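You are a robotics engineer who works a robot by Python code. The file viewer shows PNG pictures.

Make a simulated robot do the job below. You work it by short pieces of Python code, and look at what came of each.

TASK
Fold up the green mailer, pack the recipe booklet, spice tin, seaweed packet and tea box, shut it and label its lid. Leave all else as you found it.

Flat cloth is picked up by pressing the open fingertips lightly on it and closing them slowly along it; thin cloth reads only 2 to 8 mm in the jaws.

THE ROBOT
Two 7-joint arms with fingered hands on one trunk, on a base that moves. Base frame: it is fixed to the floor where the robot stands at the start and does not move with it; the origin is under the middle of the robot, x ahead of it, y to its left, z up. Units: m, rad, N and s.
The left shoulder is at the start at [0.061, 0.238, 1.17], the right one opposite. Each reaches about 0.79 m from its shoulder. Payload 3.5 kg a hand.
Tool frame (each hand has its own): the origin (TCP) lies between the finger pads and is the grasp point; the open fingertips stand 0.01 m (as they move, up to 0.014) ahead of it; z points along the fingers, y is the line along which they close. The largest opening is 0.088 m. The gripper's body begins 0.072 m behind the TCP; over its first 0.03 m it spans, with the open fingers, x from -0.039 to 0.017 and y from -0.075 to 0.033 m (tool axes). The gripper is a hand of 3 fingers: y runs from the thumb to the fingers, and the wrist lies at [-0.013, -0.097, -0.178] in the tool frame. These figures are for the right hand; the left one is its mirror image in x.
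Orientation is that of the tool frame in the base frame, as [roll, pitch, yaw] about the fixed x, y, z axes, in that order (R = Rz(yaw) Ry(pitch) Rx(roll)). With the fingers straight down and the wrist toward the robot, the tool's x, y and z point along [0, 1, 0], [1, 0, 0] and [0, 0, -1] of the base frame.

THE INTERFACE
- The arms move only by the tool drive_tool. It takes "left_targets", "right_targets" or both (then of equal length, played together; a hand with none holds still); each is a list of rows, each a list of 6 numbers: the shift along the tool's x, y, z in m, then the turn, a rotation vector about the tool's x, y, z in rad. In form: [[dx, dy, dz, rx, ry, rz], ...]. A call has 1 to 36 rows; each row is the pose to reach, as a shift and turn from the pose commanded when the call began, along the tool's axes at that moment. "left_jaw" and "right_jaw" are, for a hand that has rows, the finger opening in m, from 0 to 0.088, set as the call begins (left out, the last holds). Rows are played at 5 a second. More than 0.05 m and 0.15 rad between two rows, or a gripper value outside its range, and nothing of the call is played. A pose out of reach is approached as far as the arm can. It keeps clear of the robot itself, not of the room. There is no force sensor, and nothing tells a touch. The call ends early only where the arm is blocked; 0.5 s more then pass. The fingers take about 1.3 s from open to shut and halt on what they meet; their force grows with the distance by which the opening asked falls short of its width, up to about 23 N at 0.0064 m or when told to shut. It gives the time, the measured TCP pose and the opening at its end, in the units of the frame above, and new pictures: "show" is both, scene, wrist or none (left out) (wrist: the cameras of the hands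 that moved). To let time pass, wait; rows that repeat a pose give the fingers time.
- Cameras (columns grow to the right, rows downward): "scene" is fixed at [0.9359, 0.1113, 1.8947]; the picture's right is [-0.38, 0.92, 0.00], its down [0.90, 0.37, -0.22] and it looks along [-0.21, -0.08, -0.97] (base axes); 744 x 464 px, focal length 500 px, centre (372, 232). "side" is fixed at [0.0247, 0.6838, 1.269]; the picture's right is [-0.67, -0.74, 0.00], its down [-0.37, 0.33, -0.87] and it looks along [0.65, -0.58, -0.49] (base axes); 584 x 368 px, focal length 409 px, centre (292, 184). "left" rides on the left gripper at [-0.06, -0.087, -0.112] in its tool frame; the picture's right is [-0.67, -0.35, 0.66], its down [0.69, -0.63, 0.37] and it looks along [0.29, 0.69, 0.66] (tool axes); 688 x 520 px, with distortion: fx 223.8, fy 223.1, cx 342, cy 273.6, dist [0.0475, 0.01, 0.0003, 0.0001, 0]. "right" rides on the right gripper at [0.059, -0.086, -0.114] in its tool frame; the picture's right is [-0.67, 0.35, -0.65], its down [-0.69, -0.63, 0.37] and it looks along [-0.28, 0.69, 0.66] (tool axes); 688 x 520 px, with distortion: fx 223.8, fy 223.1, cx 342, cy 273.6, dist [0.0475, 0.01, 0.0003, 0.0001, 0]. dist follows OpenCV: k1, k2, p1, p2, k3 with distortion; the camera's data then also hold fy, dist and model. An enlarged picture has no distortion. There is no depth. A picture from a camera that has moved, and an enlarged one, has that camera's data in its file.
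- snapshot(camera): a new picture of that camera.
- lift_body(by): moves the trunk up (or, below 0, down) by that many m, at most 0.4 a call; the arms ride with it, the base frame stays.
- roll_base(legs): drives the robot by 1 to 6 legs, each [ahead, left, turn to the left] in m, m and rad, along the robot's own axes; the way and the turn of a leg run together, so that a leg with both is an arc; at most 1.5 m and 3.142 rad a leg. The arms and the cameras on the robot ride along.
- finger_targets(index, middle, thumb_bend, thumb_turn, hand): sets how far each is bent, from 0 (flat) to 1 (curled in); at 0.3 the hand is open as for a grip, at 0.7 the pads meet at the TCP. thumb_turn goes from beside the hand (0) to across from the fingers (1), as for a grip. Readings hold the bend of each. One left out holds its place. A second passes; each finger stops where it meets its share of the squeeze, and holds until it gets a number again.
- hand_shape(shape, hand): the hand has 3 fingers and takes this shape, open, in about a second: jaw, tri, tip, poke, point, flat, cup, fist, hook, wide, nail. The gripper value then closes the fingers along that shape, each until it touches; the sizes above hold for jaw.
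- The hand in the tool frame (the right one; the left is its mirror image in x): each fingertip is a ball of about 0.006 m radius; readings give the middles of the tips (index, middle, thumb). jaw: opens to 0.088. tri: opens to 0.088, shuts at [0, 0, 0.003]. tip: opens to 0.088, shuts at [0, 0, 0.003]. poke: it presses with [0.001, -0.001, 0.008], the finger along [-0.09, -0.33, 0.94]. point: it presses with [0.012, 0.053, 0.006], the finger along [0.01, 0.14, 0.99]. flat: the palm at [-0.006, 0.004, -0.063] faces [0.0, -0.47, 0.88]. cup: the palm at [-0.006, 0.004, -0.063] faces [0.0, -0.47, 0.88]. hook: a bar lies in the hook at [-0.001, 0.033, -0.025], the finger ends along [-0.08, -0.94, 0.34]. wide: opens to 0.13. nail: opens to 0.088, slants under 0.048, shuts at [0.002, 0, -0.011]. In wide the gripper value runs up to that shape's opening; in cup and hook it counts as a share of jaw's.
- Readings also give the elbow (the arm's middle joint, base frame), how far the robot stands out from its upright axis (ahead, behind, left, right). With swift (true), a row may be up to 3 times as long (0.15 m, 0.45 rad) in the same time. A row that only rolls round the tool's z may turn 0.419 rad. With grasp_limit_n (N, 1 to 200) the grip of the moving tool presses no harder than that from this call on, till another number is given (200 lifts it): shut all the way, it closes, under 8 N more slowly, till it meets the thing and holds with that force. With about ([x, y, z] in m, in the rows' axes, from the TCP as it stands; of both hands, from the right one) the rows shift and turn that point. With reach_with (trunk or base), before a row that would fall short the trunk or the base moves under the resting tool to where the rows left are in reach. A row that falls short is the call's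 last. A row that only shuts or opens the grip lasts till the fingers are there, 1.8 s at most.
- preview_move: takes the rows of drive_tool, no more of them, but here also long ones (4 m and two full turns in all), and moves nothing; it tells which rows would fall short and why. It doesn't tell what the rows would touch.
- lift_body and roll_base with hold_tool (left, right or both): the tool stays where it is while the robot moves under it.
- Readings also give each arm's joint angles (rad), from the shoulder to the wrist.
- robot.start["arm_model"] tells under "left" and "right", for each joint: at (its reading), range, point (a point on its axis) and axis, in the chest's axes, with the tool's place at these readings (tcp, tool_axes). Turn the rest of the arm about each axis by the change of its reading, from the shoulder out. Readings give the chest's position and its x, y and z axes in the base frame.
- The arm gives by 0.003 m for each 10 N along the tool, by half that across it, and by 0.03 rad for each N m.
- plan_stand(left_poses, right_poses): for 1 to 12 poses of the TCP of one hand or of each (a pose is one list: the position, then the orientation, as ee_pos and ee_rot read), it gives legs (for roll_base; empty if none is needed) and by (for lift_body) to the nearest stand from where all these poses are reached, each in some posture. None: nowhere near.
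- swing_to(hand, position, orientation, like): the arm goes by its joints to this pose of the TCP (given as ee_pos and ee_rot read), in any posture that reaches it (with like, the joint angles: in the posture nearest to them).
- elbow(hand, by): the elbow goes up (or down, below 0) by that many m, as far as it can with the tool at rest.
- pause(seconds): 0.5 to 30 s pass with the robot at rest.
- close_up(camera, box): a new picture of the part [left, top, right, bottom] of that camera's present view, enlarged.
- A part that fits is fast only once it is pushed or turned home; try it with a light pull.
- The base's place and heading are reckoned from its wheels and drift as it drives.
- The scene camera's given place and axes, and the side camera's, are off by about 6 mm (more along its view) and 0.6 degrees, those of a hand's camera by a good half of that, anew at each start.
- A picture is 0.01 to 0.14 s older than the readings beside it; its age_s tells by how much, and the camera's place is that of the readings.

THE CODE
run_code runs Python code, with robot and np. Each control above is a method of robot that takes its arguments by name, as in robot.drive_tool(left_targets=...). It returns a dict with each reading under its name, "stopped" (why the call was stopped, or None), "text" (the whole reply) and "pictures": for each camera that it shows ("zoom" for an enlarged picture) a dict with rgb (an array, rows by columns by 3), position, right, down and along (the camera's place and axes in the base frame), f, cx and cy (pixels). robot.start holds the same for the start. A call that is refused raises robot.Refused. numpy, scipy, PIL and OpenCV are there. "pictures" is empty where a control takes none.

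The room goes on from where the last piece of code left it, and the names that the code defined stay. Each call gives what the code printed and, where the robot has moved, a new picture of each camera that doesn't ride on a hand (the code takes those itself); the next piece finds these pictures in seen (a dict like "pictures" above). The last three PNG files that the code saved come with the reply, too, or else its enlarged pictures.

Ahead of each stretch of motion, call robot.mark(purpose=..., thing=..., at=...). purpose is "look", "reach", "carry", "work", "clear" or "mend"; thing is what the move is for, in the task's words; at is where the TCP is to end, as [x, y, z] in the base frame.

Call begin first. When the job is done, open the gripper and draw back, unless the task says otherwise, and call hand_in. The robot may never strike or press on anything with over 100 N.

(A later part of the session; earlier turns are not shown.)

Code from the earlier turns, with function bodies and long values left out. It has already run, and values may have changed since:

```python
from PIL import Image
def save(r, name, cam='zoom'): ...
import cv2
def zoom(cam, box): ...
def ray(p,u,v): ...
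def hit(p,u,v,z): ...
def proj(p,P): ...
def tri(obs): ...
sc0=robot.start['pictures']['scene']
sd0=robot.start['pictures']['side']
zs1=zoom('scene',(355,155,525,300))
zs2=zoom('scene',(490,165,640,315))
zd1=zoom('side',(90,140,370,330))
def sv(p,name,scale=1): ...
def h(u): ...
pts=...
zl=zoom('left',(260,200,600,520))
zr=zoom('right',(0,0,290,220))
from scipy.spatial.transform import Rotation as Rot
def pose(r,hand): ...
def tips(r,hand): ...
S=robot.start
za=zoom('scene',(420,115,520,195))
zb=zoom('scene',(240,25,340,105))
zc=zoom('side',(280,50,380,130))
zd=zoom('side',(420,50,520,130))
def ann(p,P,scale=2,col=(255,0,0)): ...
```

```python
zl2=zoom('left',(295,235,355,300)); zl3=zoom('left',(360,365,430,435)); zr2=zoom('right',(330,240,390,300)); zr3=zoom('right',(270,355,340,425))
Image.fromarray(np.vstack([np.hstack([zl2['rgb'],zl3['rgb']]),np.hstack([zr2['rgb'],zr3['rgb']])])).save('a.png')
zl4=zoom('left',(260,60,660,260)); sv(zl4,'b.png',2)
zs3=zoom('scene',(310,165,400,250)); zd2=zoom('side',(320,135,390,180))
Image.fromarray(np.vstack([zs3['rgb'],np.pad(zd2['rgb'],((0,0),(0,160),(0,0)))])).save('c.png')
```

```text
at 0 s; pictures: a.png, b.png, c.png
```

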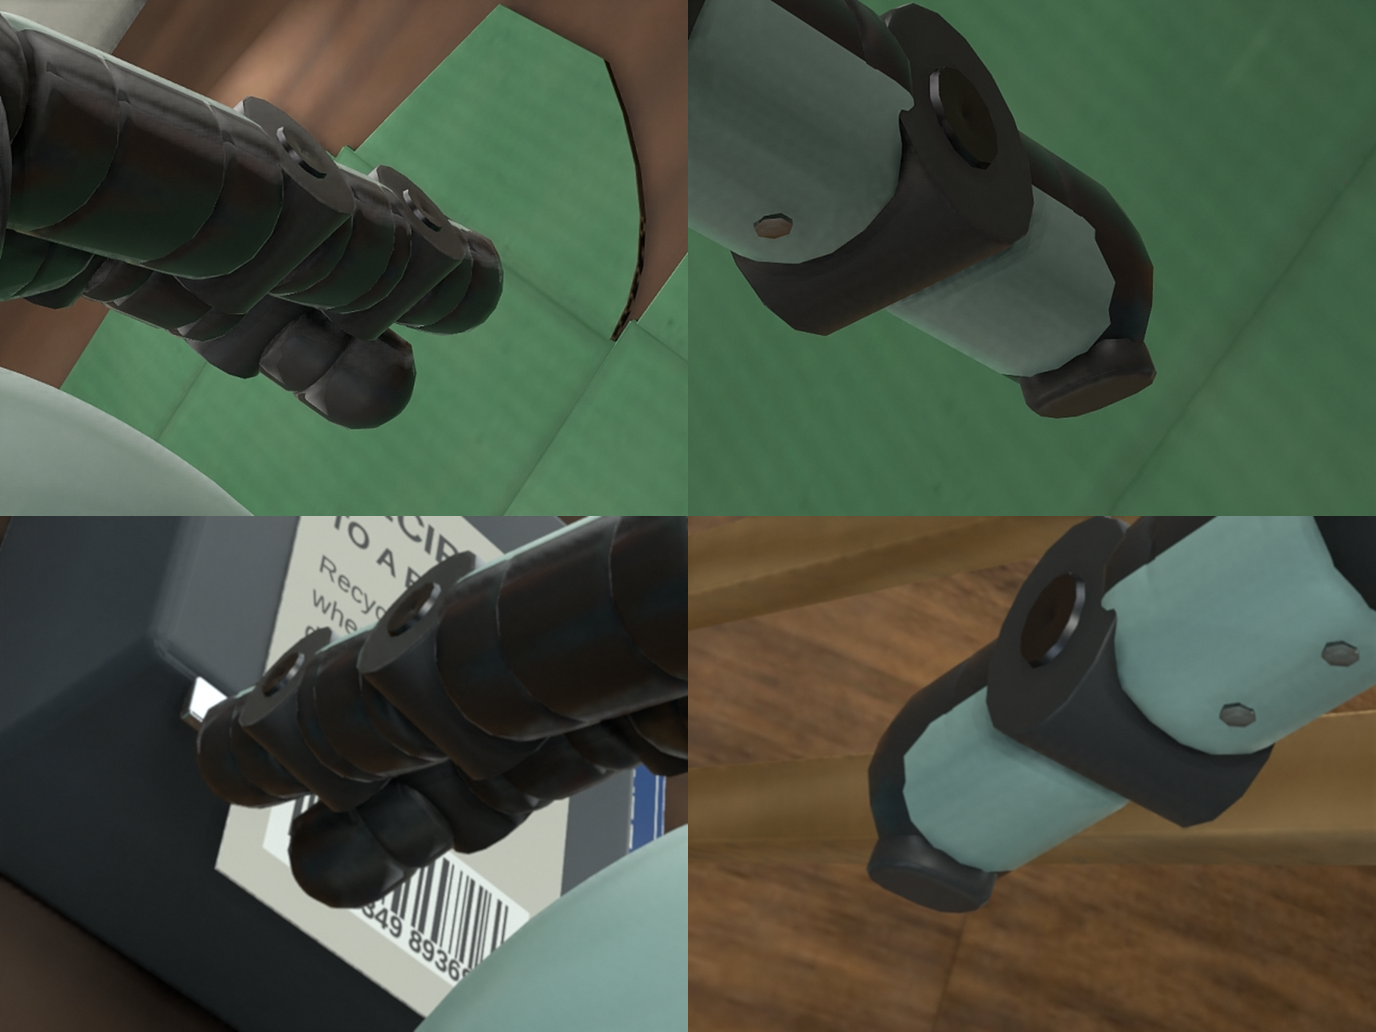

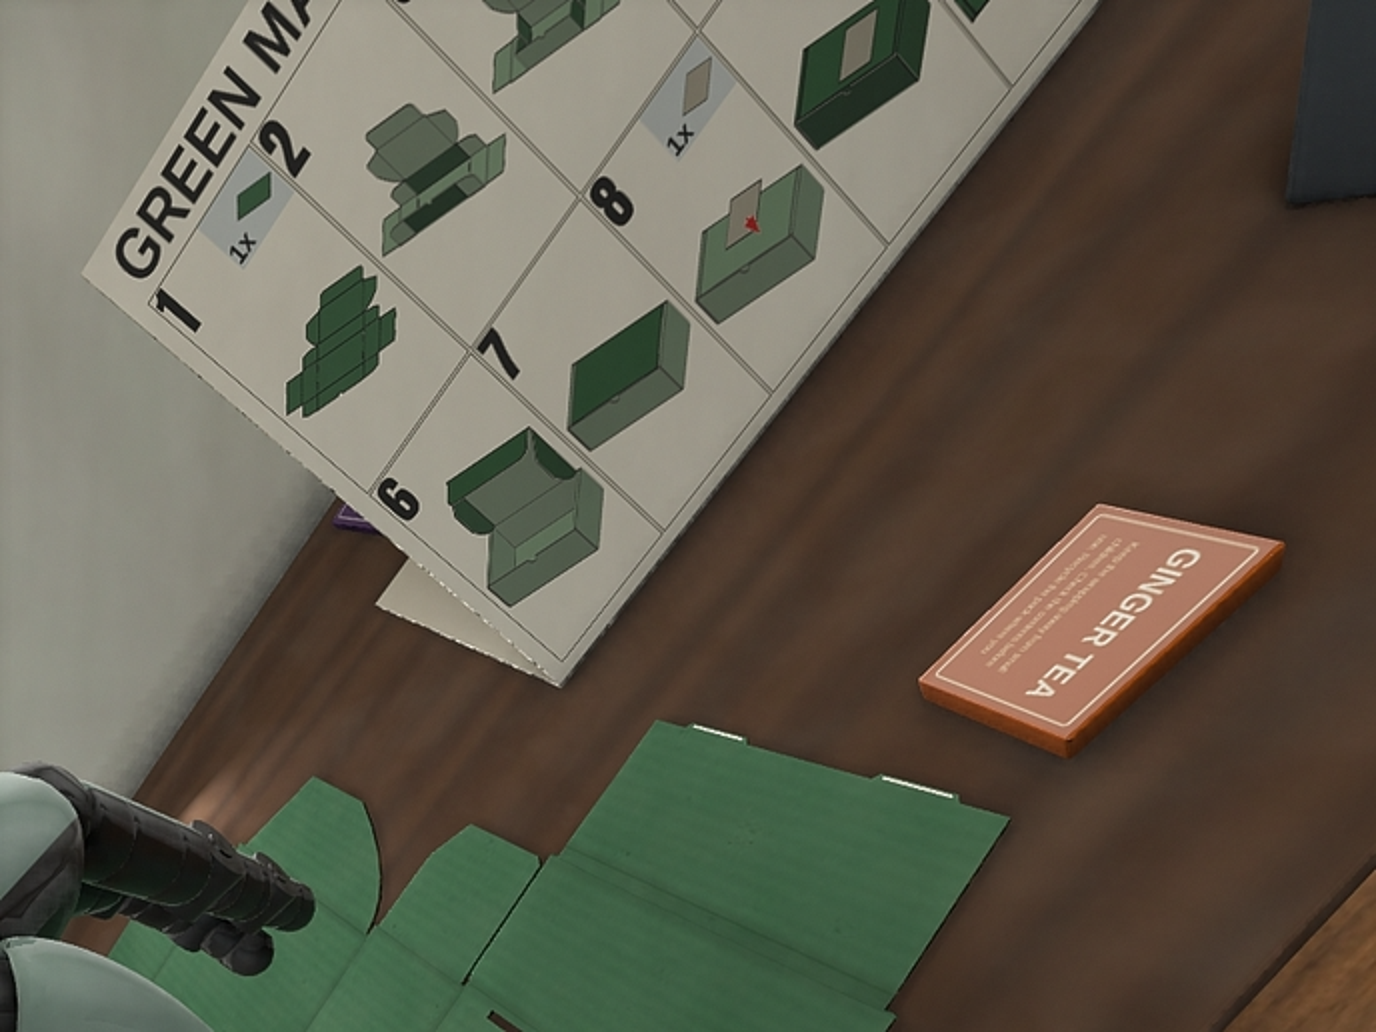

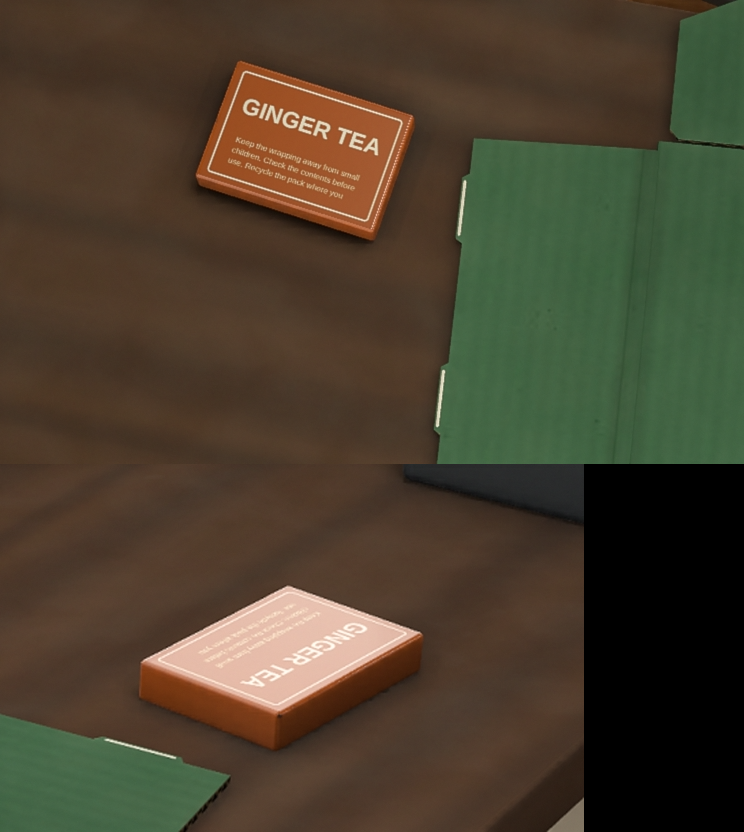

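```python
from scipy.optimize import least_squares
print(zl['rgb'].shape, zl2['rgb'].shape, zr['rgb'].shape, zd1['rgb'].shape)
CAMS=['scene','side','left','right']
corr={c:np.zeros(6) for c in CAMS}
def fix(p,c,cr=None):
    cr=corr[c] if cr is None else cr
    R=np.stack([p['right'],p['down'],p['along']],1); U,_,Vt=np.linalg.svd(R); R=U@Vt
    q=dict(p); q['position']=np.array(p['position'])+R@cr[:3]; R2=R@Rot.from_rotvec(cr[3:]).as_matrix()
    q['right'],q['down'],q['along']=R2.T; return q
OBS=[] # (name, cam, pic, u, v, sigma_px)
def ob(n,c,p,u,v,s=1.0,sig=1.0): OBS.append((n,c,p,u/s,v/s,sig))
for k,o in pts.items():
    if k=='teaTop_a': continue
    ob('P'+k,'scene',*o[0],s=2); ob('P'+k,'side',*o[1],s=2)
for k,(u,v) in {'slotR_front':(749,451),'slotR_back':(609,351),'slotL_front':(450,871),'slotL_back':(363,711),'Rin_front':(1060,156),'Rin_back':(739,68),'cFL':(496,973),'cBL':(326,658),'cFR':(841,502),'cBR':(565,307),'Lin_back':(189,883)}.items(): ob('P'+k,'left',zl,u,v,2)
ob('PRin_front','right',zr,672,610,2); ob('PRin_back','right',zr,944,405,2)
ob('PearBR','right',zr,773,122,2); ob('PearBR','scene',zs1,493,818,2); ob('PearBR','side',zd1,698,102,2); ob('PearBR','left',zl,570,163,2)
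ob('PearFR','right',zr,181,337,2); ob('PearFR','scene',zs1,551,216,2);
for k,a,b,c,d in [('teaA',(414,116),(279,713-464),(1067,738),(787,666)),('teaB',(239,61),(423,632-464),(1284,541),(1052,900)),('teaC',(197,176),(289,586-464),(1101,504),(1159,817)),('teaD',(375,232),(140,662-464),(919,679),(932,603))]:
    ob(k,'scene',zs3,*a,sig=1.5); ob(k,'side',zd2,*b,sig=1.5); ob(k,'left',zl4,*c,s=2); ob(k,'right',zr,*d,s=2)
KN={}
for hh in('left','right'):
    for i,t in enumerate(tips(S,hh)): KN[hh+str(i)]=t
ob('left0','scene',za,268,375,sig=5); ob('right0','scene',zb,353,386,sig=5); ob('right2','scene',zb,453,158,sig=6)
ob('left0','side',zc,260,328,1.4,3);ob('left1','side',zc,222,340,1.4,3);ob('left2','side',zc,487,412,1.4,4)
ob('right0','side',zd,208,335,1.4,3);ob('right1','side',zd,229,328,1.4,3);ob('right2','side',zd,461,393,1.4,4)
ob('left0','left',zl2,448,280,sig=10);ob('left1','left',zl2,360,374,sig=10);ob('left2','left',zl3,1075-688,300,sig=25)
ob('right0','right',zr2,252,752-516,sig=10);ob('right1','right',zr2,345,852-516,sig=10);ob('right2','right',zr3,950-688,795-516,sig=25)
def BA(verbose=True):
    names=sorted({o[0] for o in OBS if o[0] not in KN})
    x0=[np.zeros(24),[0.785]]
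    for n in names:
        oo=[(o[2],o[3],o[4]) for o in OBS if o[0]==n]
        x0.append(tri(oo)[0] if len(oo)>1 else hit(*oo[0],0.785))
    x0=np.concatenate(x0)
    sp={'scene':[.005,.005,.009,.008,.008,.008],'side':[.005,.005,.009,.008,.008,.008],'left':[.003,.003,.005,.005,.005,.005],'right':[.003,.003,.005,.005,.005,.005]}
    def res(x):
        r=[x[6*i:6*i+6]/np.array(sp[c]) for i,c in enumerate(CAMS)]
        P={n:x[25+3*i:28+3*i] for i,n in enumerate(names)}; P.update(KN)
        for n in names:
            if n[0]=='P': r.append([(P[n][2]-x[24])/0.0005])
        for n,c,p,u,v,s in OBS:
            i=CAMS.index(c); r.append((proj(fix(p,c,x[6*i:6*i+6]),P[n])[0]-[u,v])/s)
        return np.concatenate(r)
    s=least_squares(res,x0,x_scale=0.003,loss='soft_l1',f_scale=2)
    x=s.x
    for i,c in enumerate(CAMS): corr[c]=x[6*i:6*i+6].copy(); print(c,corr[c])
    cov=np.linalg.inv(s.jac.T@s.jac)
    print('z',x[24],np.sqrt(cov[24,24]),'cost',s.cost)
    P={n:x[25+3*i:28+3*i] for i,n in enumerate(names)}
    r=s.fun[-2*len(OBS):].reshape(-1,2)
    for o,e in zip(OBS,r):
        if np.abs(e).max()>2: print('res',o[0],o[1],e)
    if verbose:
        for i,n in enumerate(names): print(n,P[n],np.sqrt(np.diag(cov)[25+3*i:28+3*i]))
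    return P,x[24]
PP,ZT=BA()
```

```text
(516, 688, 3) (516, 688, 3) (516, 688, 3) (368, 584, 3)
scene [ 0.0044 -0.0017 -0.0078  0.0033 -0.0067 -0.0057]
side [ 0.0006  0.0008 -0.0016 -0.0033  0.0019  0.0044]
left [-0.0066 -0.0033  0.0045  0.0012 -0.0006 -0.0032]
right [ 0.0023 -0.0008 -0.0009  0.0003 -0.0003  0.005 ]
z 0.7828501364965192 0.001157157602819731 cost 18.849306251203487
PLin_back [0.5851 0.5502 0.7829] [0.0016 0.002  0.0013]
PLin_front [0.445  0.5077 0.783 ] [0.0016 0.0018 0.0013]
PRin_back [0.7441 0.017  0.7828] [0.0012 0.0009 0.0012]
PRin_front [ 0.6041 -0.0249  0.7829] [0.0009 0.0008 0.0012]
PcBL [0.6377 0.402  0.7829] [0.0014 0.0016 0.0012]
PcBR [0.7065 0.169  0.7828] [0.0012 0.0011 0.0012]
PcFL [0.4826 0.3554 0.7827] [0.0013 0.0014 0.0012]
PcFR [0.5514 0.1227 0.7828] [0.0009 0.0009 0.0012]
PearBR [0.7806 0.1151 0.7827] [0.0013 0.001  0.0013]
PearFR [0.5675 0.0512 0.7828] [0.0009 0.0009 0.0012]
PslotL_back [0.6014 0.3863 0.7829] [0.0013 0.0015 0.0012]
PslotL_front [0.521  0.3625 0.7829] [0.0013 0.0014 0.0012]
PslotR_back [0.6681 0.1624 0.7828] [0.0011 0.001  0.0012]
PslotR_front [0.5876 0.1384 0.7828] [0.001  0.0009 0.0012]
teaA [ 0.6078 -0.0518  0.7934] [0.0008 0.0007 0.001 ]
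teaB [ 0.6137 -0.1304  0.7934] [0.0009 0.0008 0.0011]
teaC [ 0.6671 -0.1263  0.7933] [0.001  0.0008 0.0011]
teaD [ 0.6616 -0.0472  0.7933] [0.0009 0.0008 0.0011]
at 0 s; pictures: none, as the robot has not moved
```

```python
O=(PP['PcBL']+PP['PcBR']+PP['PcFL']+PP['PcFR'])/4
d=(PP['PslotL_back']-PP['PslotR_back']+PP['PslotL_front']-PP['PslotR_front']); th=np.arctan2(d[1],d[0])-np.pi/2
print(O,np.degrees(th))
def zf(cam,box): return fix(zoom(cam,box),cam)
def ortho(pics,O,th,xr,yr,z,res=0.0005,grid=0.05):
    # picture up = +u (away from robot), picture left = +v
    us=np.arange(xr[1],xr[0],-res); vs=np.arange(yr[1],yr[0],-res)
    V,U=np.meshgrid(vs,us); c,s=np.cos(th),np.sin(th)
    P=np.stack([O[0]+c*U-s*V,O[1]+s*U+c*V,np.full_like(U,z)],-1).reshape(-1,3)
    out=np.zeros(U.shape+(3,),np.uint8)
    for p in pics:
        q=proj(p,P).reshape(U.shape+(2,)).astype(np.float32)-0.5
        Hh,Ww=p['rgb'].shape[:2]
        m=(q[...,0]>1)&(q[...,0]<Ww-2)&(q[...,1]>1)&(q[...,1]<Hh-2)
        out[m]=cv2.remap(p['rgb'],q[...,0],q[...,1],cv2.INTER_CUBIC)[m]
    if grid:
        for g in np.arange(np.ceil(xr[0]/grid),xr[1]/grid)*grid:
            r=int(round((xr[1]-g)/res)); cv2.line(out,(0,r),(12,r),(255,255,0),1); cv2.putText(out,'%.2f'%g,(14,r+4),0,0.4,(255,255,0),1)
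            for g2 in np.arange(np.ceil(yr[0]/grid),yr[1]/grid)*grid:
                cv2.drawMarker(out,(int(round((yr[1]-g2)/res)),r),(255,255,0),cv2.MARKER_CROSS,5,1)
        for g in np.arange(np.ceil(yr[0]/grid),yr[1]/grid)*grid:
            r=int(round((yr[1]-g)/res)); cv2.line(out,(r,0),(r,12),(255,255,0),1); cv2.putText(out,'%.2f'%g,(r-14,24),0,0.4,(255,255,0),1)
    return out
pics=[fix(sc0,'scene'),zf('scene',(340,140,660,340)),zf('scene',(370,270,620,430)),fix(zs1,'scene'),fix(zs2,'scene')]
Image.fromarray(ortho(pics,O,th,(-0.2,0.42),(-0.4,0.4),ZT)).save('a.png')
Image.fromarray(ortho([fix(sc0,'scene')],[0,0],0,(0.0,1.4),(-0.9,1.0),0.78,res=0.00125,grid=0.1)).save('b.png')
```

```text
[0.5946 0.2623 0.7828] 16.570562944708893
at 0 s; pictures: a.png, b.png
```

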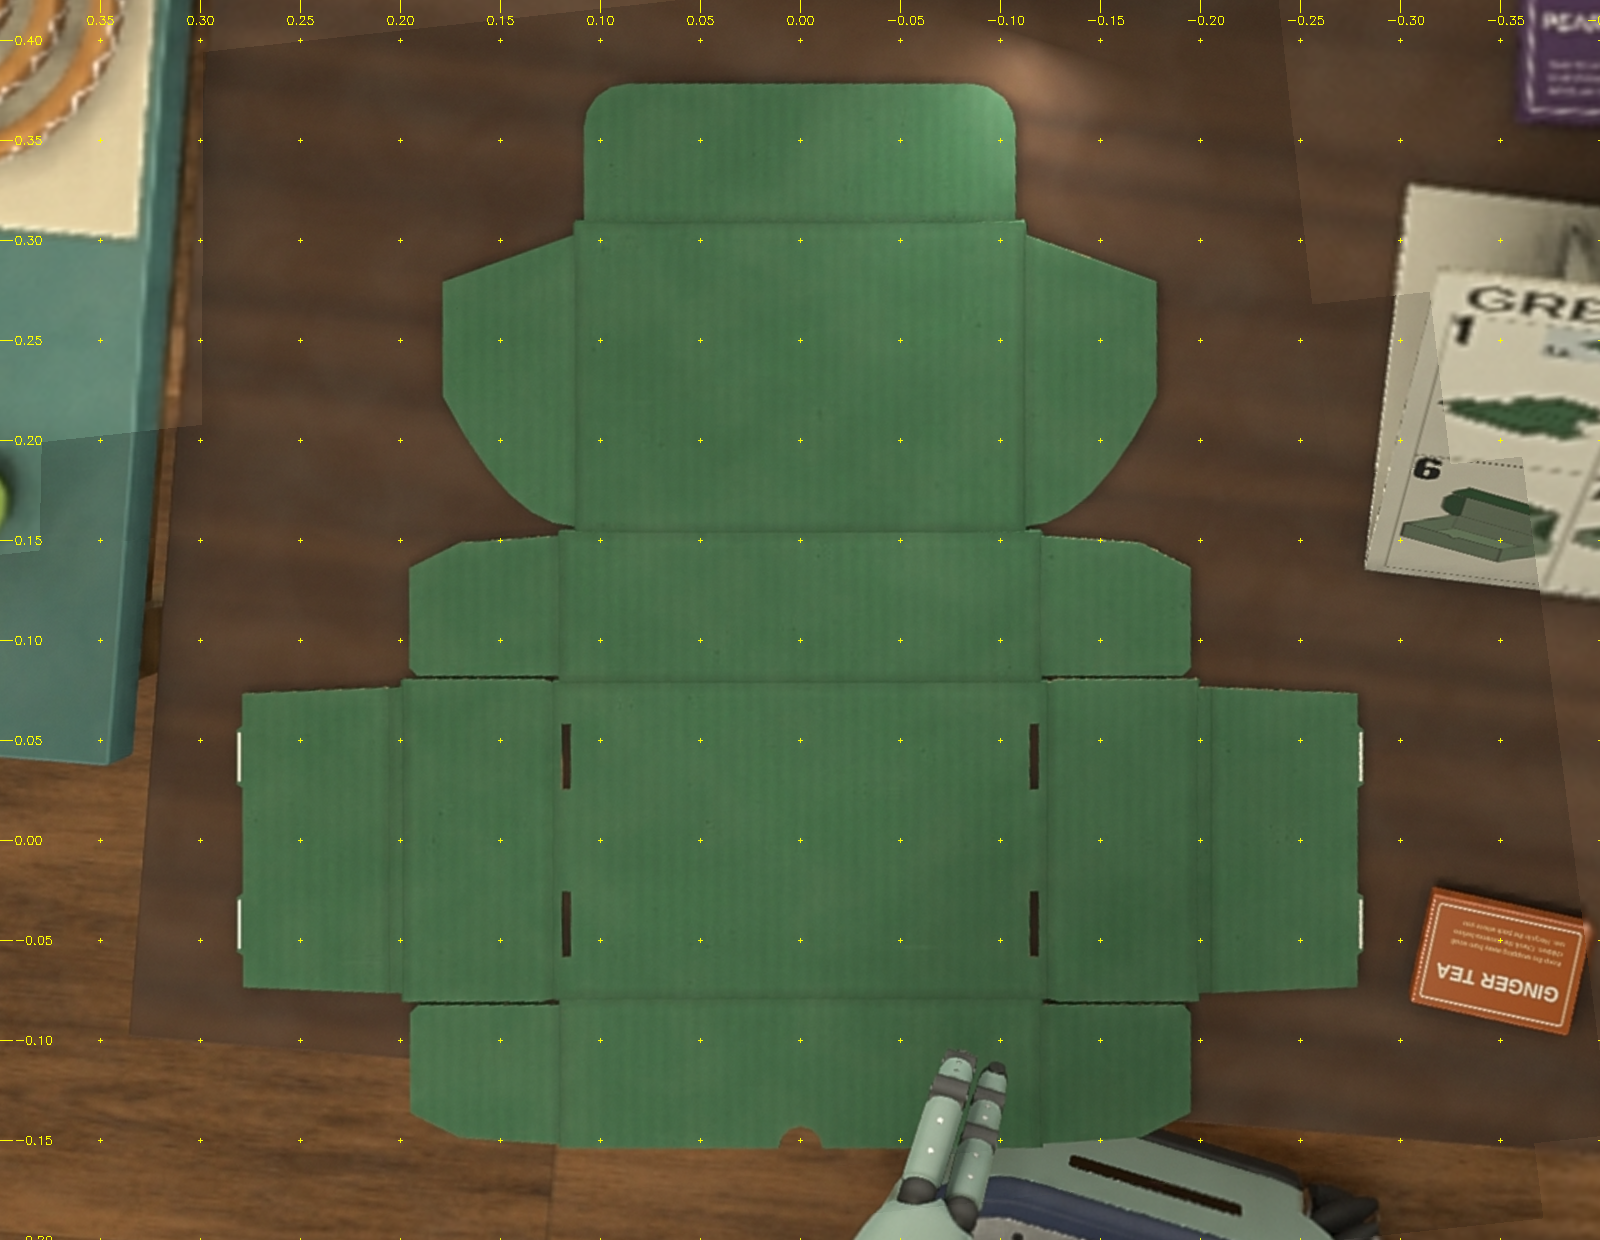

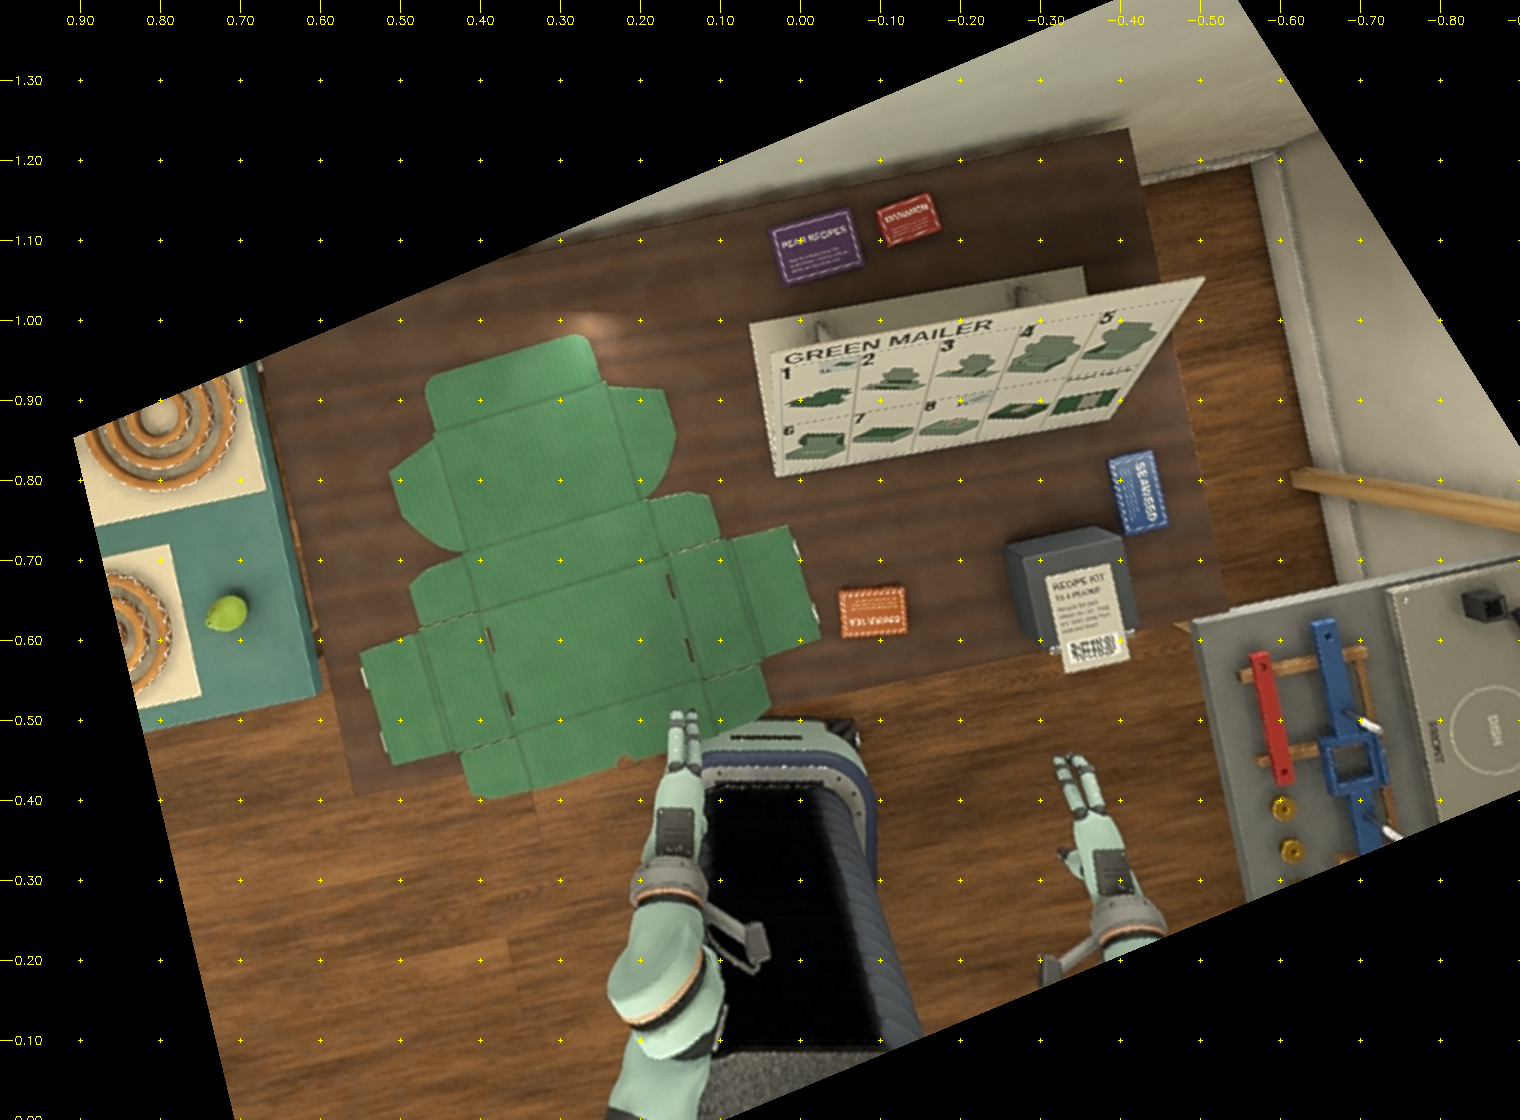

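```python
def grid(ps,n=2,name='a.png'):
    ims=[p['rgb'] if isinstance(p,dict) else p for p in ps]
    Hh=max(i.shape[0] for i in ims);Ww=max(i.shape[1] for i in ims)
    ims=[np.pad(i,((0,Hh-i.shape[0]),(0,Ww-i.shape[1]),(0,0))) for i in ims]
    while len(ims)%n: ims.append(np.zeros_like(ims[0]))
    Image.fromarray(np.vstack([np.hstack(ims[i:i+n]) for i in range(0,len(ims),n)])).save(name)
grid([zoom('side',(120,270,217,331)),zoom('side',(95,190,192,251)),zoom('side',(200,260,297,321)),zoom('side',(280,150,377,211))],2,'a.png')
zp1=zf('scene',(160,110,304,225)); zp2=zf('right',(280,190,420,320)); zp3=zf('scene',(205,355,329,425)); zp4=zf('side',(200,95,297,156))
grid([zp1,zp2,zp3,zp4],2,'b.png')
grid([zoom('scene',(360,0,560,180)),zoom('side',(300,140,584,368))],2,'c.png')
```

```text
at 0 s; pictures: a.png, b.png, c.png
```

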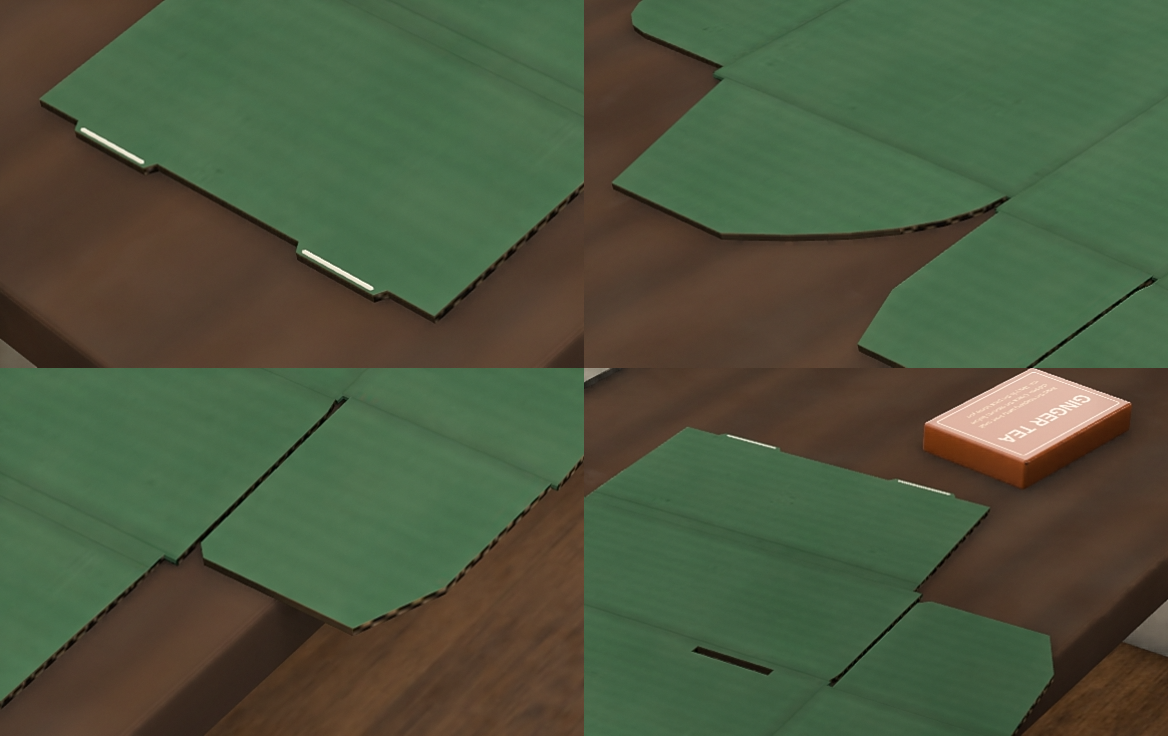

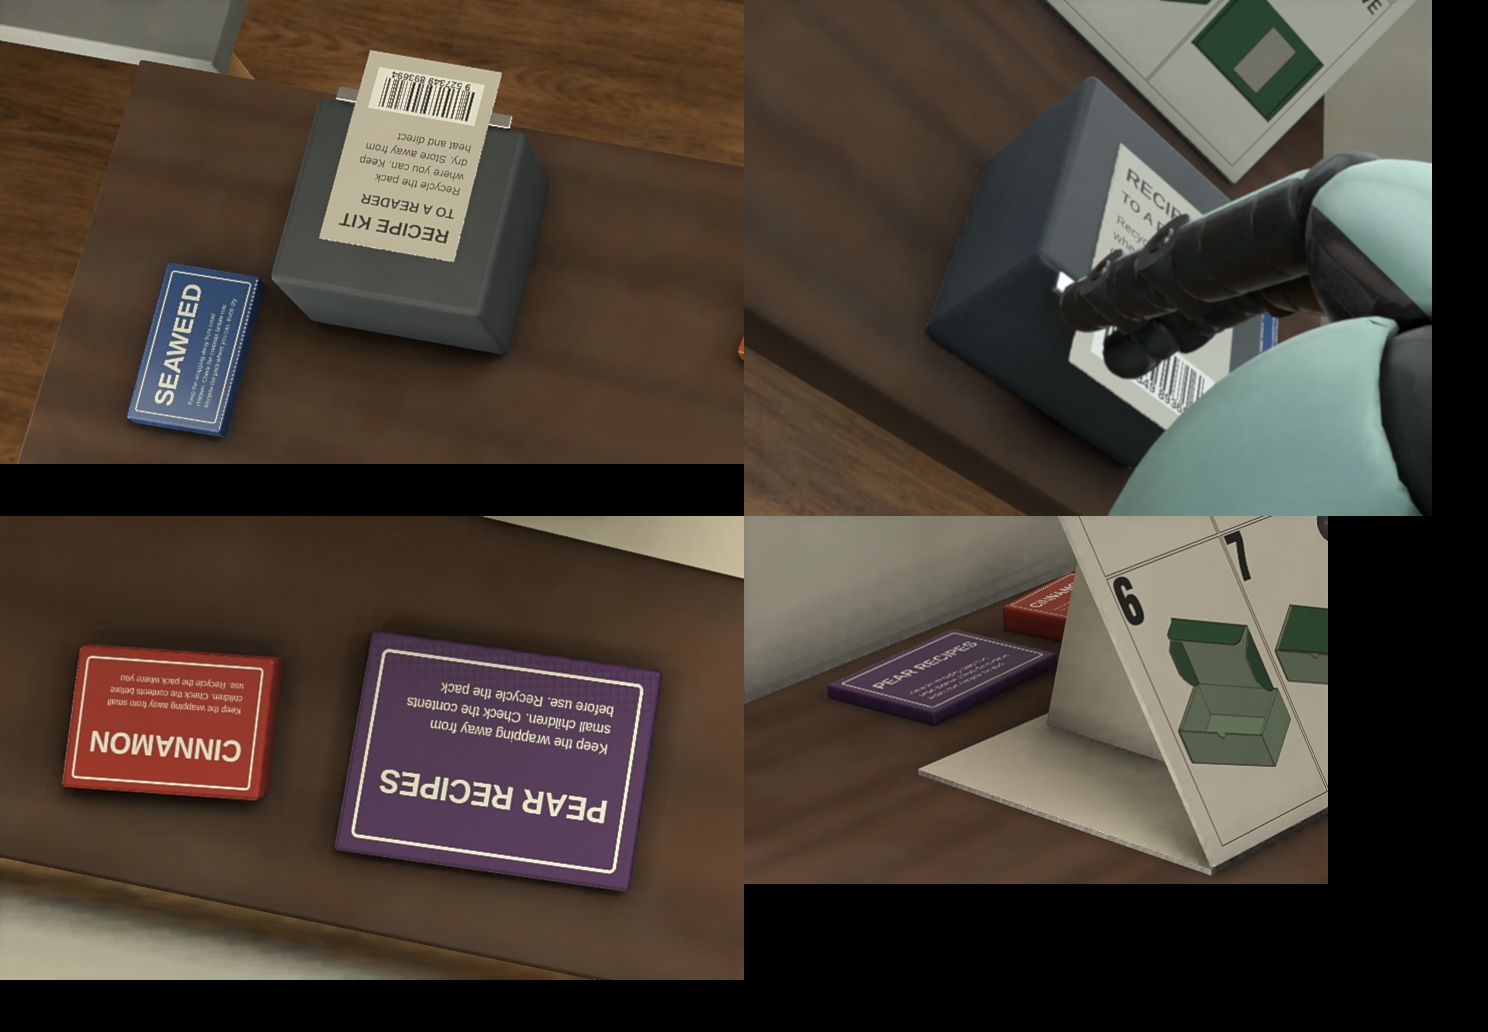

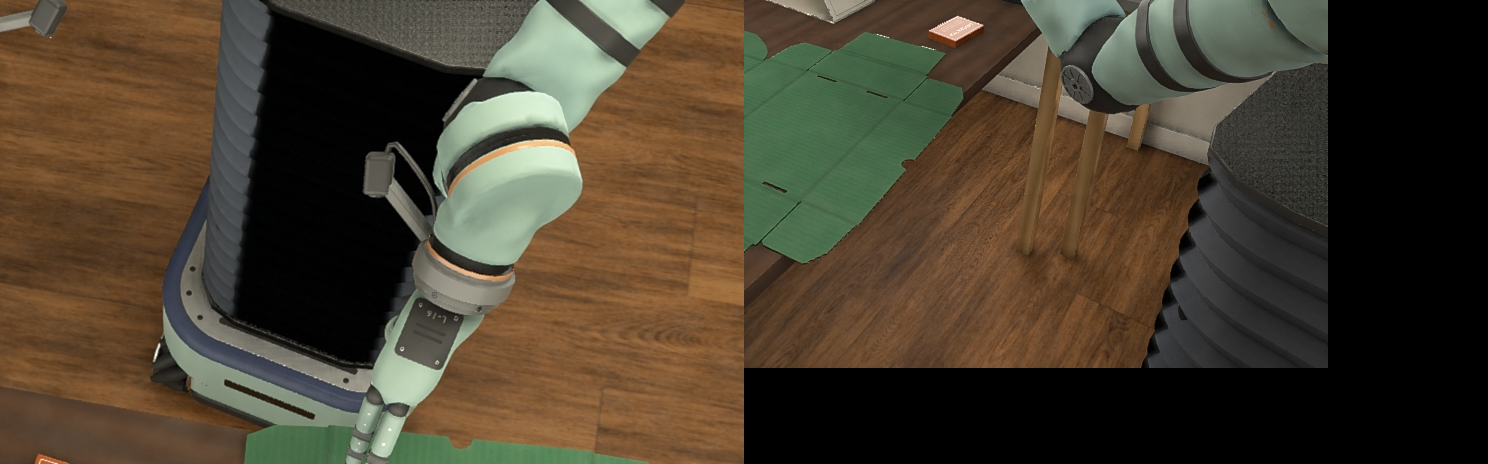

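```python
AM=S['arm_model']
def fk(hand,q,full=False):
    m=AM[hand]; R=np.eye(3); t=np.zeros(3); P=[];A=[]
    for i in range(7):
        p=np.array(m['point'][i]); a=np.array(m['axis'][i]); a=a/np.linalg.norm(a)
        P.append(R@p+t); A.append(R@a)
        Ri=Rot.from_rotvec(a*(q[i]-m['at'][i])).as_matrix()
        t=R@(p-Ri@p)+t; R=R@Ri
    T=np.array(m['tool_axes']).T; U,_,Vt=np.linalg.svd(T)
    return (R@np.array(m['tcp'])+t, R@(U@Vt), np.array(P),np.array(A))
def chest(r): return np.array(r['chest position']), np.array(r['chest axes']).T
def ik(hand,p,R,q0,ch,iters=60):
    cp,cR=ch; p=cR.T@(p-cp); R=cR.T@R; q=np.array(q0,float); lim=np.array(AM[hand]['range'])
    for it in range(iters):
        x,Rx,P,A=fk(hand,q); e=np.r_[p-x,0.3*Rot.from_matrix(R@Rx.T).as_rotvec()]
        if np.linalg.norm(e)<2e-4: break
        J=np.vstack([np.cross(A,x-P).T,0.3*A.T])
        mid=lim.mean(1); hw=(lim[:,1]-lim[:,0])/2; s=(q-mid)/hw
        w=np.ones(7)
        for _ in range(2):
            Jw=J*w; dq=w*(Jw.T@np.linalg.solve(Jw@Jw.T+4e-4*np.eye(6),e))
            w=np.where((np.abs(s)>0.9)&(np.sign(dq)==np.sign(s)),np.maximum(0.0,(0.99-np.abs(s))/0.09),1.0)
        dq*=min(1,0.25/max(np.abs(dq).max(),1e-9))
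        q=np.clip(q+dq,lim[:,0]+0.02,lim[:,1]-0.02)
    return q,np.linalg.norm(e),(cp+P@cR.T)
ch=chest(S)
for hh in('left','right'):
    x,R,P,A=fk(hh,S[hh+'_joint angles']); print(ch[0]+ch[1]@x, S[hh+'_ee_pos']); print('joint pts in tool',(P[4:]-x)@R, 'axes',A[4:]@R)
    print(np.linalg.norm(P[3]-P[1]),np.linalg.norm(P[5]-P[3]))
# hand link points from the side picture, in the hand's mid plane
p_,R_=pose(S,'right'); zdf=fix(zd,'side')
def onplane(pic,u,v,p0,n):
    o,d=ray(pic,u,v); return o+d*((p0-o)@n)/(d@n)
for n,(u,v),x in [('mcp',(1112,175),0.008),('pip',(1060,267),0.008),('dip',(1037,312),0.006),('tip',(1026,335),0.005),('th0',(1248,160),0.01),('th1',(1262,272),0.008),('th2',(1271,350),0.004),('thtip',(1279,393),0),('flange',(1345,75),-0.013),('palmback',(1210,110),-0.005)]:
    X=onplane(zdf,(u-818)/1.4,v/1.4,p_+R_[:,0]*x,R_[:,0]); print(n,(X-p_)@R_)
scf=fix(sc0,'scene'); sdf=fix(sd0,'side')
zB1=zf('scene',(280,260,380,375)); zB2=zf('side',(225,25,365,160)); zB3=zf('scene',(90,225,230,335))
grid([zB1,zB2,zB3],2,'a.png')
```

```text
[0.5408 0.1372 1.0117] [0.543, 0.137, 1.0101]
joint pts in tool [[ 0.0021 -0.2038 -0.0158]
 [ 0.0126 -0.0969 -0.1778]
 [ 0.0126 -0.0638 -0.1339]] axes [[-0.0541 -0.5498  0.8336]
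 [-0.5376 -0.8431  0.0091]
 [-0.0001 -0.6018 -0.7986]]
0.30256524826039444 0.2873664037426783
[ 0.4661 -0.2674  0.9407] [0.4681, -0.2672, 0.9372]
joint pts in tool [[-0.0502 -0.2086 -0.0232]
 [-0.0127 -0.0968 -0.1778]
 [-0.0127 -0.0637 -0.1339]] axes [[ 0.1926  0.5747 -0.7954]
 [-0.3974  0.9155 -0.0635]
 [-0.      0.6018  0.7987]]
0.30249844637066503 0.28739857291340537
mcp [ 0.008   0.0263 -0.0661]
pip [ 0.008   0.04   -0.0279]
dip [ 0.006   0.0471 -0.0079]
tip [0.005  0.0504 0.0024]
th0 [ 0.01   -0.0244 -0.082 ]
th1 [ 0.008  -0.0374 -0.0436]
th2 [ 0.004  -0.0453 -0.0153]
thtip [ 0.     -0.0501  0.0009]
flange [-0.013  -0.0418 -0.1113]
palmback [-0.005   0.0003 -0.0927]
at 0 s; pictures: a.png
```

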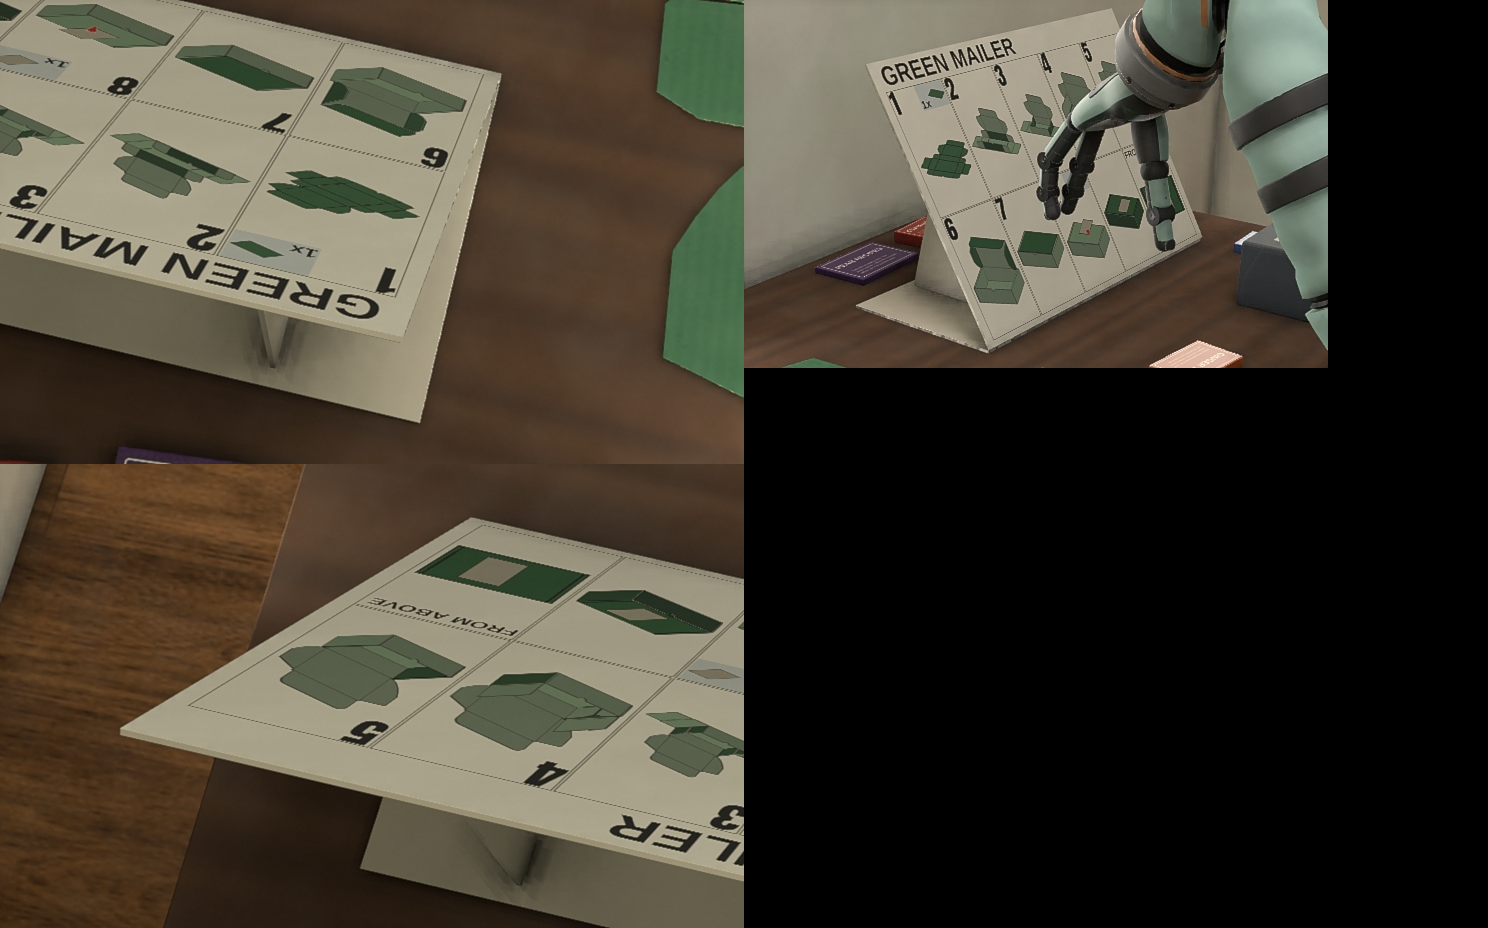

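```python
TB=0.7805
BTL=tri([(zB1,404,336),(zB2,867-744,63)]); BTR=tri([(zB3,120,729-464),(zB2,1113-744,9)]); print('board top',BTL,BTR)
print('board bottom',hit(zB1,501,73,TB),hit(zB3,471,518-464,TB),'foot',hit(zB1,420,422,TB),hit(zB3,361,868-464,TB))
# booklet
print('book',tri([(zp3,660,672-516),(zp4,936-744,712-516)]),tri([(zp3,629,890-516),(zp4,828-744,685-516)]),tri([(zp3,335,849-516),(zp4,956-744,629-516)]))
print('book bottom', hit(zp4,936-744,725-516,TB))
print('tin',tri([(zp3,259,799-516),(zp4,1003-744,606-516)]))
print('disp',tri([(zp1,482,314),(zp2,1092-744,78)]),tri([(zp1,455,262),(zp2,1121-744,143)]),tri([(zp1,502,72),(zp2,1069-744,362)]))
for n,(u,v) in {'FL':(637,208),'FR':(171,125.5),'BR':(96,385)}.items(): print('table',n,hit(scf,u,v,TB))
print('table FL',hit(fix(zs2,'scene'),1195/2,263/2,TB),'FR',hit(zp1,140,61,TB))
for k,(u,v) in {'bellows top L':(545,150),'bellows':(512,222),'b2':(490,300)}.items(): print(k,ray(sdf,u,v))
def Rz(a): return Rot.from_euler('z',a).as_matrix()
R0=np.array([[0,1,0],[1,0,0],[0,0,-1.]]).T
def ori(yaw=0,pitch=0,roll=0,th_=None):
    # box-frame orientation; pitch>0: fingers point forward (toward tool y); roll>0: fingers point toward tool x
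    return Rz(np.radians(yaw))@R0@Rot.from_euler('x',-np.radians(pitch)).as_matrix()@Rot.from_euler('y',np.radians(roll)).as_matrix()
print(ori(0,30)[:,2],ori(0,0,30)[:,2])
def stand_chest(u,v=0,dz=0,yaw=0):
    c,R=chest(S); Rr=Rz(np.radians(yaw)); return np.array([u,v,dz-ZT])+Rr@c, Rr@R
for su in(-0.42,-0.48,-0.54):
  for dz in(0,0.08):
    print('stand',su,dz)
    for name,p,o in [('front',(-0.15,0.07,-0.01),(-20,20)),('hold',(0,0.05,0.01),(-45,0)),('flap',(0.19,0.15,0.01),(-45,10)),('flap90',(0.25,0.17,0.01),(-90,10)),('side',(0,0.28,0.01),(-90,15)),('side2',(0,0.12,0.1),(-90,15)),('side3',(0,0.10,0.03),(-90,-30)),('lidtop',(0.08,0.15,0.2),(-60,30))]:
        q,e,P=ik('left',np.array(p),ori(*o),S['left_joint angles'],stand_chest(su,0,dz),150)
        print('  ',name,round(e,4),np.round(q,2),'elbow',np.round(P[3],2))
```

```text
board top (array([0.9517, 0.0561, 1.0469]), [0.00018951850532799238, 0.0001895185053279472]) (array([ 1.025 , -0.3597,  1.0435]), [0.00030394793197716124, 0.00030394793197706946])
board bottom [0.8044 0.0299 0.7805] [ 0.8774 -0.3858  0.7805] foot [0.995  0.0635 0.7805] [ 1.0673 -0.3516  0.7805]
book (array([1.0412, 0.0213, 0.7882]), [9.581997295806253e-05, 9.581997295782002e-05]) (array([1.1128, 0.0414, 0.7878]), [2.5605467411219782e-05, 2.5605467411035237e-05]) (array([ 1.1406, -0.0606,  0.7867]), [0.0004228177908387837, 0.0004228177908386424])
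book bottom [1.0425 0.0212 0.7805]
tin (array([ 1.1348, -0.0907,  0.7947]), [0.00032648821142777416, 0.0003264882114275837])
disp (array([ 0.7163, -0.252 ,  0.853 ]), [0.0004212524059853074, 0.00042125240598523854]) (array([ 0.6956, -0.2774,  0.8557]), [0.00017260832184405836, 0.00017260832184402738]) (array([ 0.584 , -0.3022,  0.8551]), [7.307654085346851e-05, 7.307654085337199e-05])
table FL [0.4069 0.5555 0.7805]
table FR [ 0.6407 -0.5438  0.7805]
table BR [ 1.2396 -0.409   0.7805]
table FL [0.4049 0.557  0.7805] FR [ 0.6366 -0.5364  0.7805]
bellows top L (array([0.023 , 0.6845, 1.2691]), array([ 0.2218, -0.9059, -0.3609]))
bellows (array([0.023 , 0.6845, 1.2691]), array([ 0.2203, -0.833 , -0.5074]))
b2 (array([0.023 , 0.6845, 1.2691]), array([ 0.1894, -0.7372, -0.6486]))
[ 0.5    0.    -0.866] [ 0.     0.5   -0.866]
stand -0.42 0
   front 0.0001 [-0.38  0.36 -0.76  2.29 -0.28 -0.89  0.77] elbow [-0.5   0.32  0.12]
   hold 0.0 [ 0.25  0.02 -0.31  1.93  0.81 -1.71  0.18] elbow [-0.31  0.23  0.09]
   flap 0.0001 [ 0.68  0.21 -0.    1.19  1.12 -1.29 -0.39] elbow [-0.18  0.28  0.15]
   flap90 0.0601 [ 1.29  0.31  0.67  0.05  0.95 -1.59 -1.42] elbow [-0.08  0.26  0.27]
   side 0.0001 [ 0.4   0.29  0.41  1.45  2.17 -2.6  -0.5 ] elbow [-0.26  0.32  0.11]
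   side2 0.0001 [ 0.47  0.02  0.21  1.84  2.09 -2.64 -0.02] elbow [-0.24  0.24  0.11]
   side3 0.0001 [ 0.5  -0.23 -0.08  1.7   1.19 -2.81 -0.05] elbow [-0.24  0.16  0.12]
   lidtop 0.0 [ 0.58  0.03  0.4   1.93  1.71 -2.12 -0.05] elbow [-0.21  0.24  0.12]
stand -0.42 0.08
   front 0.0001 [-0.4   0.28 -0.69  1.99 -0.47 -0.57  0.77] elbow [-0.51  0.3   0.2 ]
   hold 0.0001 [ 0.22  0.12 -0.41  1.71  0.72 -1.33  0.06] elbow [-0.31  0.26  0.17]
   flap 0.0002 [ 0.71  0.22 -0.1   0.87  1.2  -0.98 -0.69] elbow [-0.17  0.27  0.23]
   flap90 0.087 [ 1.19  0.27  0.56  0.05  1.   -1.44 -1.55] elbow [-0.09  0.26  0.32]
   side 0.0002 [ 0.4   0.27  0.39  1.18  1.85 -2.29 -0.97] elbow [-0.25  0.32  0.19]
   side2 0.0001 [ 0.38  0.04  0.16  1.67  1.79 -2.29 -0.49] elbow [-0.27  0.25  0.18]
   side3 0.0001 [ 0.47  0.01 -0.32  1.52  1.03 -2.21 -0.29] elbow [-0.24  0.22  0.19]
   lidtop 0.0 [ 0.41  0.11  0.27  1.81  1.63 -1.78 -0.38] elbow [-0.25  0.27  0.18]
stand -0.48 0
   front 0.0001 [-0.22  0.29 -0.66  2.2  -0.07 -0.96  0.67] elbow [-0.52  0.31  0.1 ]
   hold 0.0 [ 0.43  0.04 -0.25  1.7   0.85 -1.64  0.13] elbow [-0.31  0.23  0.1 ]
   flap 0.0001 [ 0.96  0.23  0.02  0.7   1.17 -1.11 -0.64] elbow [-0.17  0.26  0.21]
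   flap90 0.1082 [ 1.22  0.23  0.65  0.32  0.96 -1.66 -1.3 ] elbow [-0.12  0.27  0.31]
   side 0.0 [ 0.6   0.31  0.43  1.15  1.98 -2.49 -0.69] elbow [-0.26  0.32  0.15]
   side2 0.0 [ 0.64  0.05  0.25  1.57  1.94 -2.5  -0.22] elbow [-0.25  0.24  0.14]
   side3 0.0 [ 0.71 -0.07 -0.11  1.43  1.17 -2.52 -0.18] elbow [-0.24  0.19  0.14]
   lidtop 0.0 [ 0.71  0.11  0.37  1.66  1.63 -1.95 -0.21] elbow [-0.23  0.26  0.15]
stand -0.48 0.08
   front 0.0 [-0.23  0.25 -0.64  1.91 -0.27 -0.64  0.68] elbow [-0.52  0.3   0.18]
   hold 0.0002 [ 0.4   0.11 -0.36  1.48  0.77 -1.28 -0.  ] elbow [-0.32  0.25  0.18]
   flap 0.0165 [ 1.13  0.2  -0.2   0.09  1.63 -0.77 -1.23] elbow [-0.16  0.25  0.31]
   flap90 0.1318 [ 1.09  0.18  0.58  0.39  0.98 -1.54 -1.39] elbow [-0.14  0.26  0.35]
   side 0.0 [ 0.64  0.33  0.39  0.8   1.71 -2.14 -1.18] elbow [-0.25  0.32  0.23]
   side2 0.0 [ 0.56  0.09  0.18  1.39  1.72 -2.17 -0.63] elbow [-0.27  0.25  0.2 ]
   side3 0.0 [ 0.68  0.04 -0.29  1.23  1.01 -2.04 -0.41] elbow [-0.25  0.22  0.22]
   lidtop 0.0001 [ 0.58  0.16  0.26  1.54  1.6  -1.68 -0.49] elbow [-0.26  0.28  0.21]
stand -0.54 0
   front 0.0 [-0.06  0.24 -0.57  2.08  0.07 -0.99  0.61] elbow [-0.52  0.29  0.09]
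   hold 0.0002 [ 0.61  0.06 -0.21  1.44  0.87 -1.52  0.05] elbow [-0.32  0.23  0.13]
   flap 0.0351 [ 1.17  0.26 -0.21  0.32  1.43 -0.9  -0.84] elbow [-0.19  0.23  0.3 ]
   flap90 0.1569 [ 1.24  0.24  0.6   0.3   0.96 -1.57 -1.31] elbow [-0.18  0.27  0.32]
   side 0.0002 [ 0.86  0.38  0.46  0.69  1.71 -2.26 -1.02] elbow [-0.25  0.32  0.2 ]
   side2 0.0001 [ 0.83  0.1   0.28  1.24  1.78 -2.33 -0.46] elbow [-0.26  0.24  0.17]
   side3 0.0 [ 0.92  0.02 -0.14  1.08  1.1  -2.21 -0.37] elbow [-0.25  0.2   0.19]
   lidtop 0.0 [ 0.87  0.18  0.35  1.35  1.57 -1.79 -0.39] elbow [-0.25  0.26  0.19]
stand -0.54 0.08
   front 0.0001 [-0.07  0.22 -0.58  1.8  -0.12 -0.67  0.62] elbow [-0.53  0.29  0.17]
   hold 0.0001 [ 0.6   0.1  -0.32  1.2   0.83 -1.17 -0.11] elbow [-0.32  0.24  0.21]
   flap 0.0689 [ 1.04  0.29 -0.63  0.39  1.78 -0.68 -0.96] elbow [-0.21  0.23  0.33]
   flap90 0.1808 [ 1.15  0.22  0.48  0.3   1.01 -1.44 -1.41] elbow [-0.19  0.26  0.37]
   side 0.0171 [ 0.96  0.35  0.92  0.31  1.02 -1.97 -1.5 ] elbow [-0.23  0.34  0.33]
   side2 0.0 [ 0.78  0.13  0.2   1.03  1.63 -2.03 -0.82] elbow [-0.27  0.25  0.24]
   side3 0.0001 [ 0.93  0.05 -0.28  0.81  0.98 -1.79 -0.6 ] elbow [-0.25  0.2   0.27]
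   lidtop 0.0001 [ 0.77  0.21  0.26  1.22  1.58 -1.58 -0.64] elbow [-0.28  0.28  0.25]
at 0 s; pictures: none, as the robot has not moved
```

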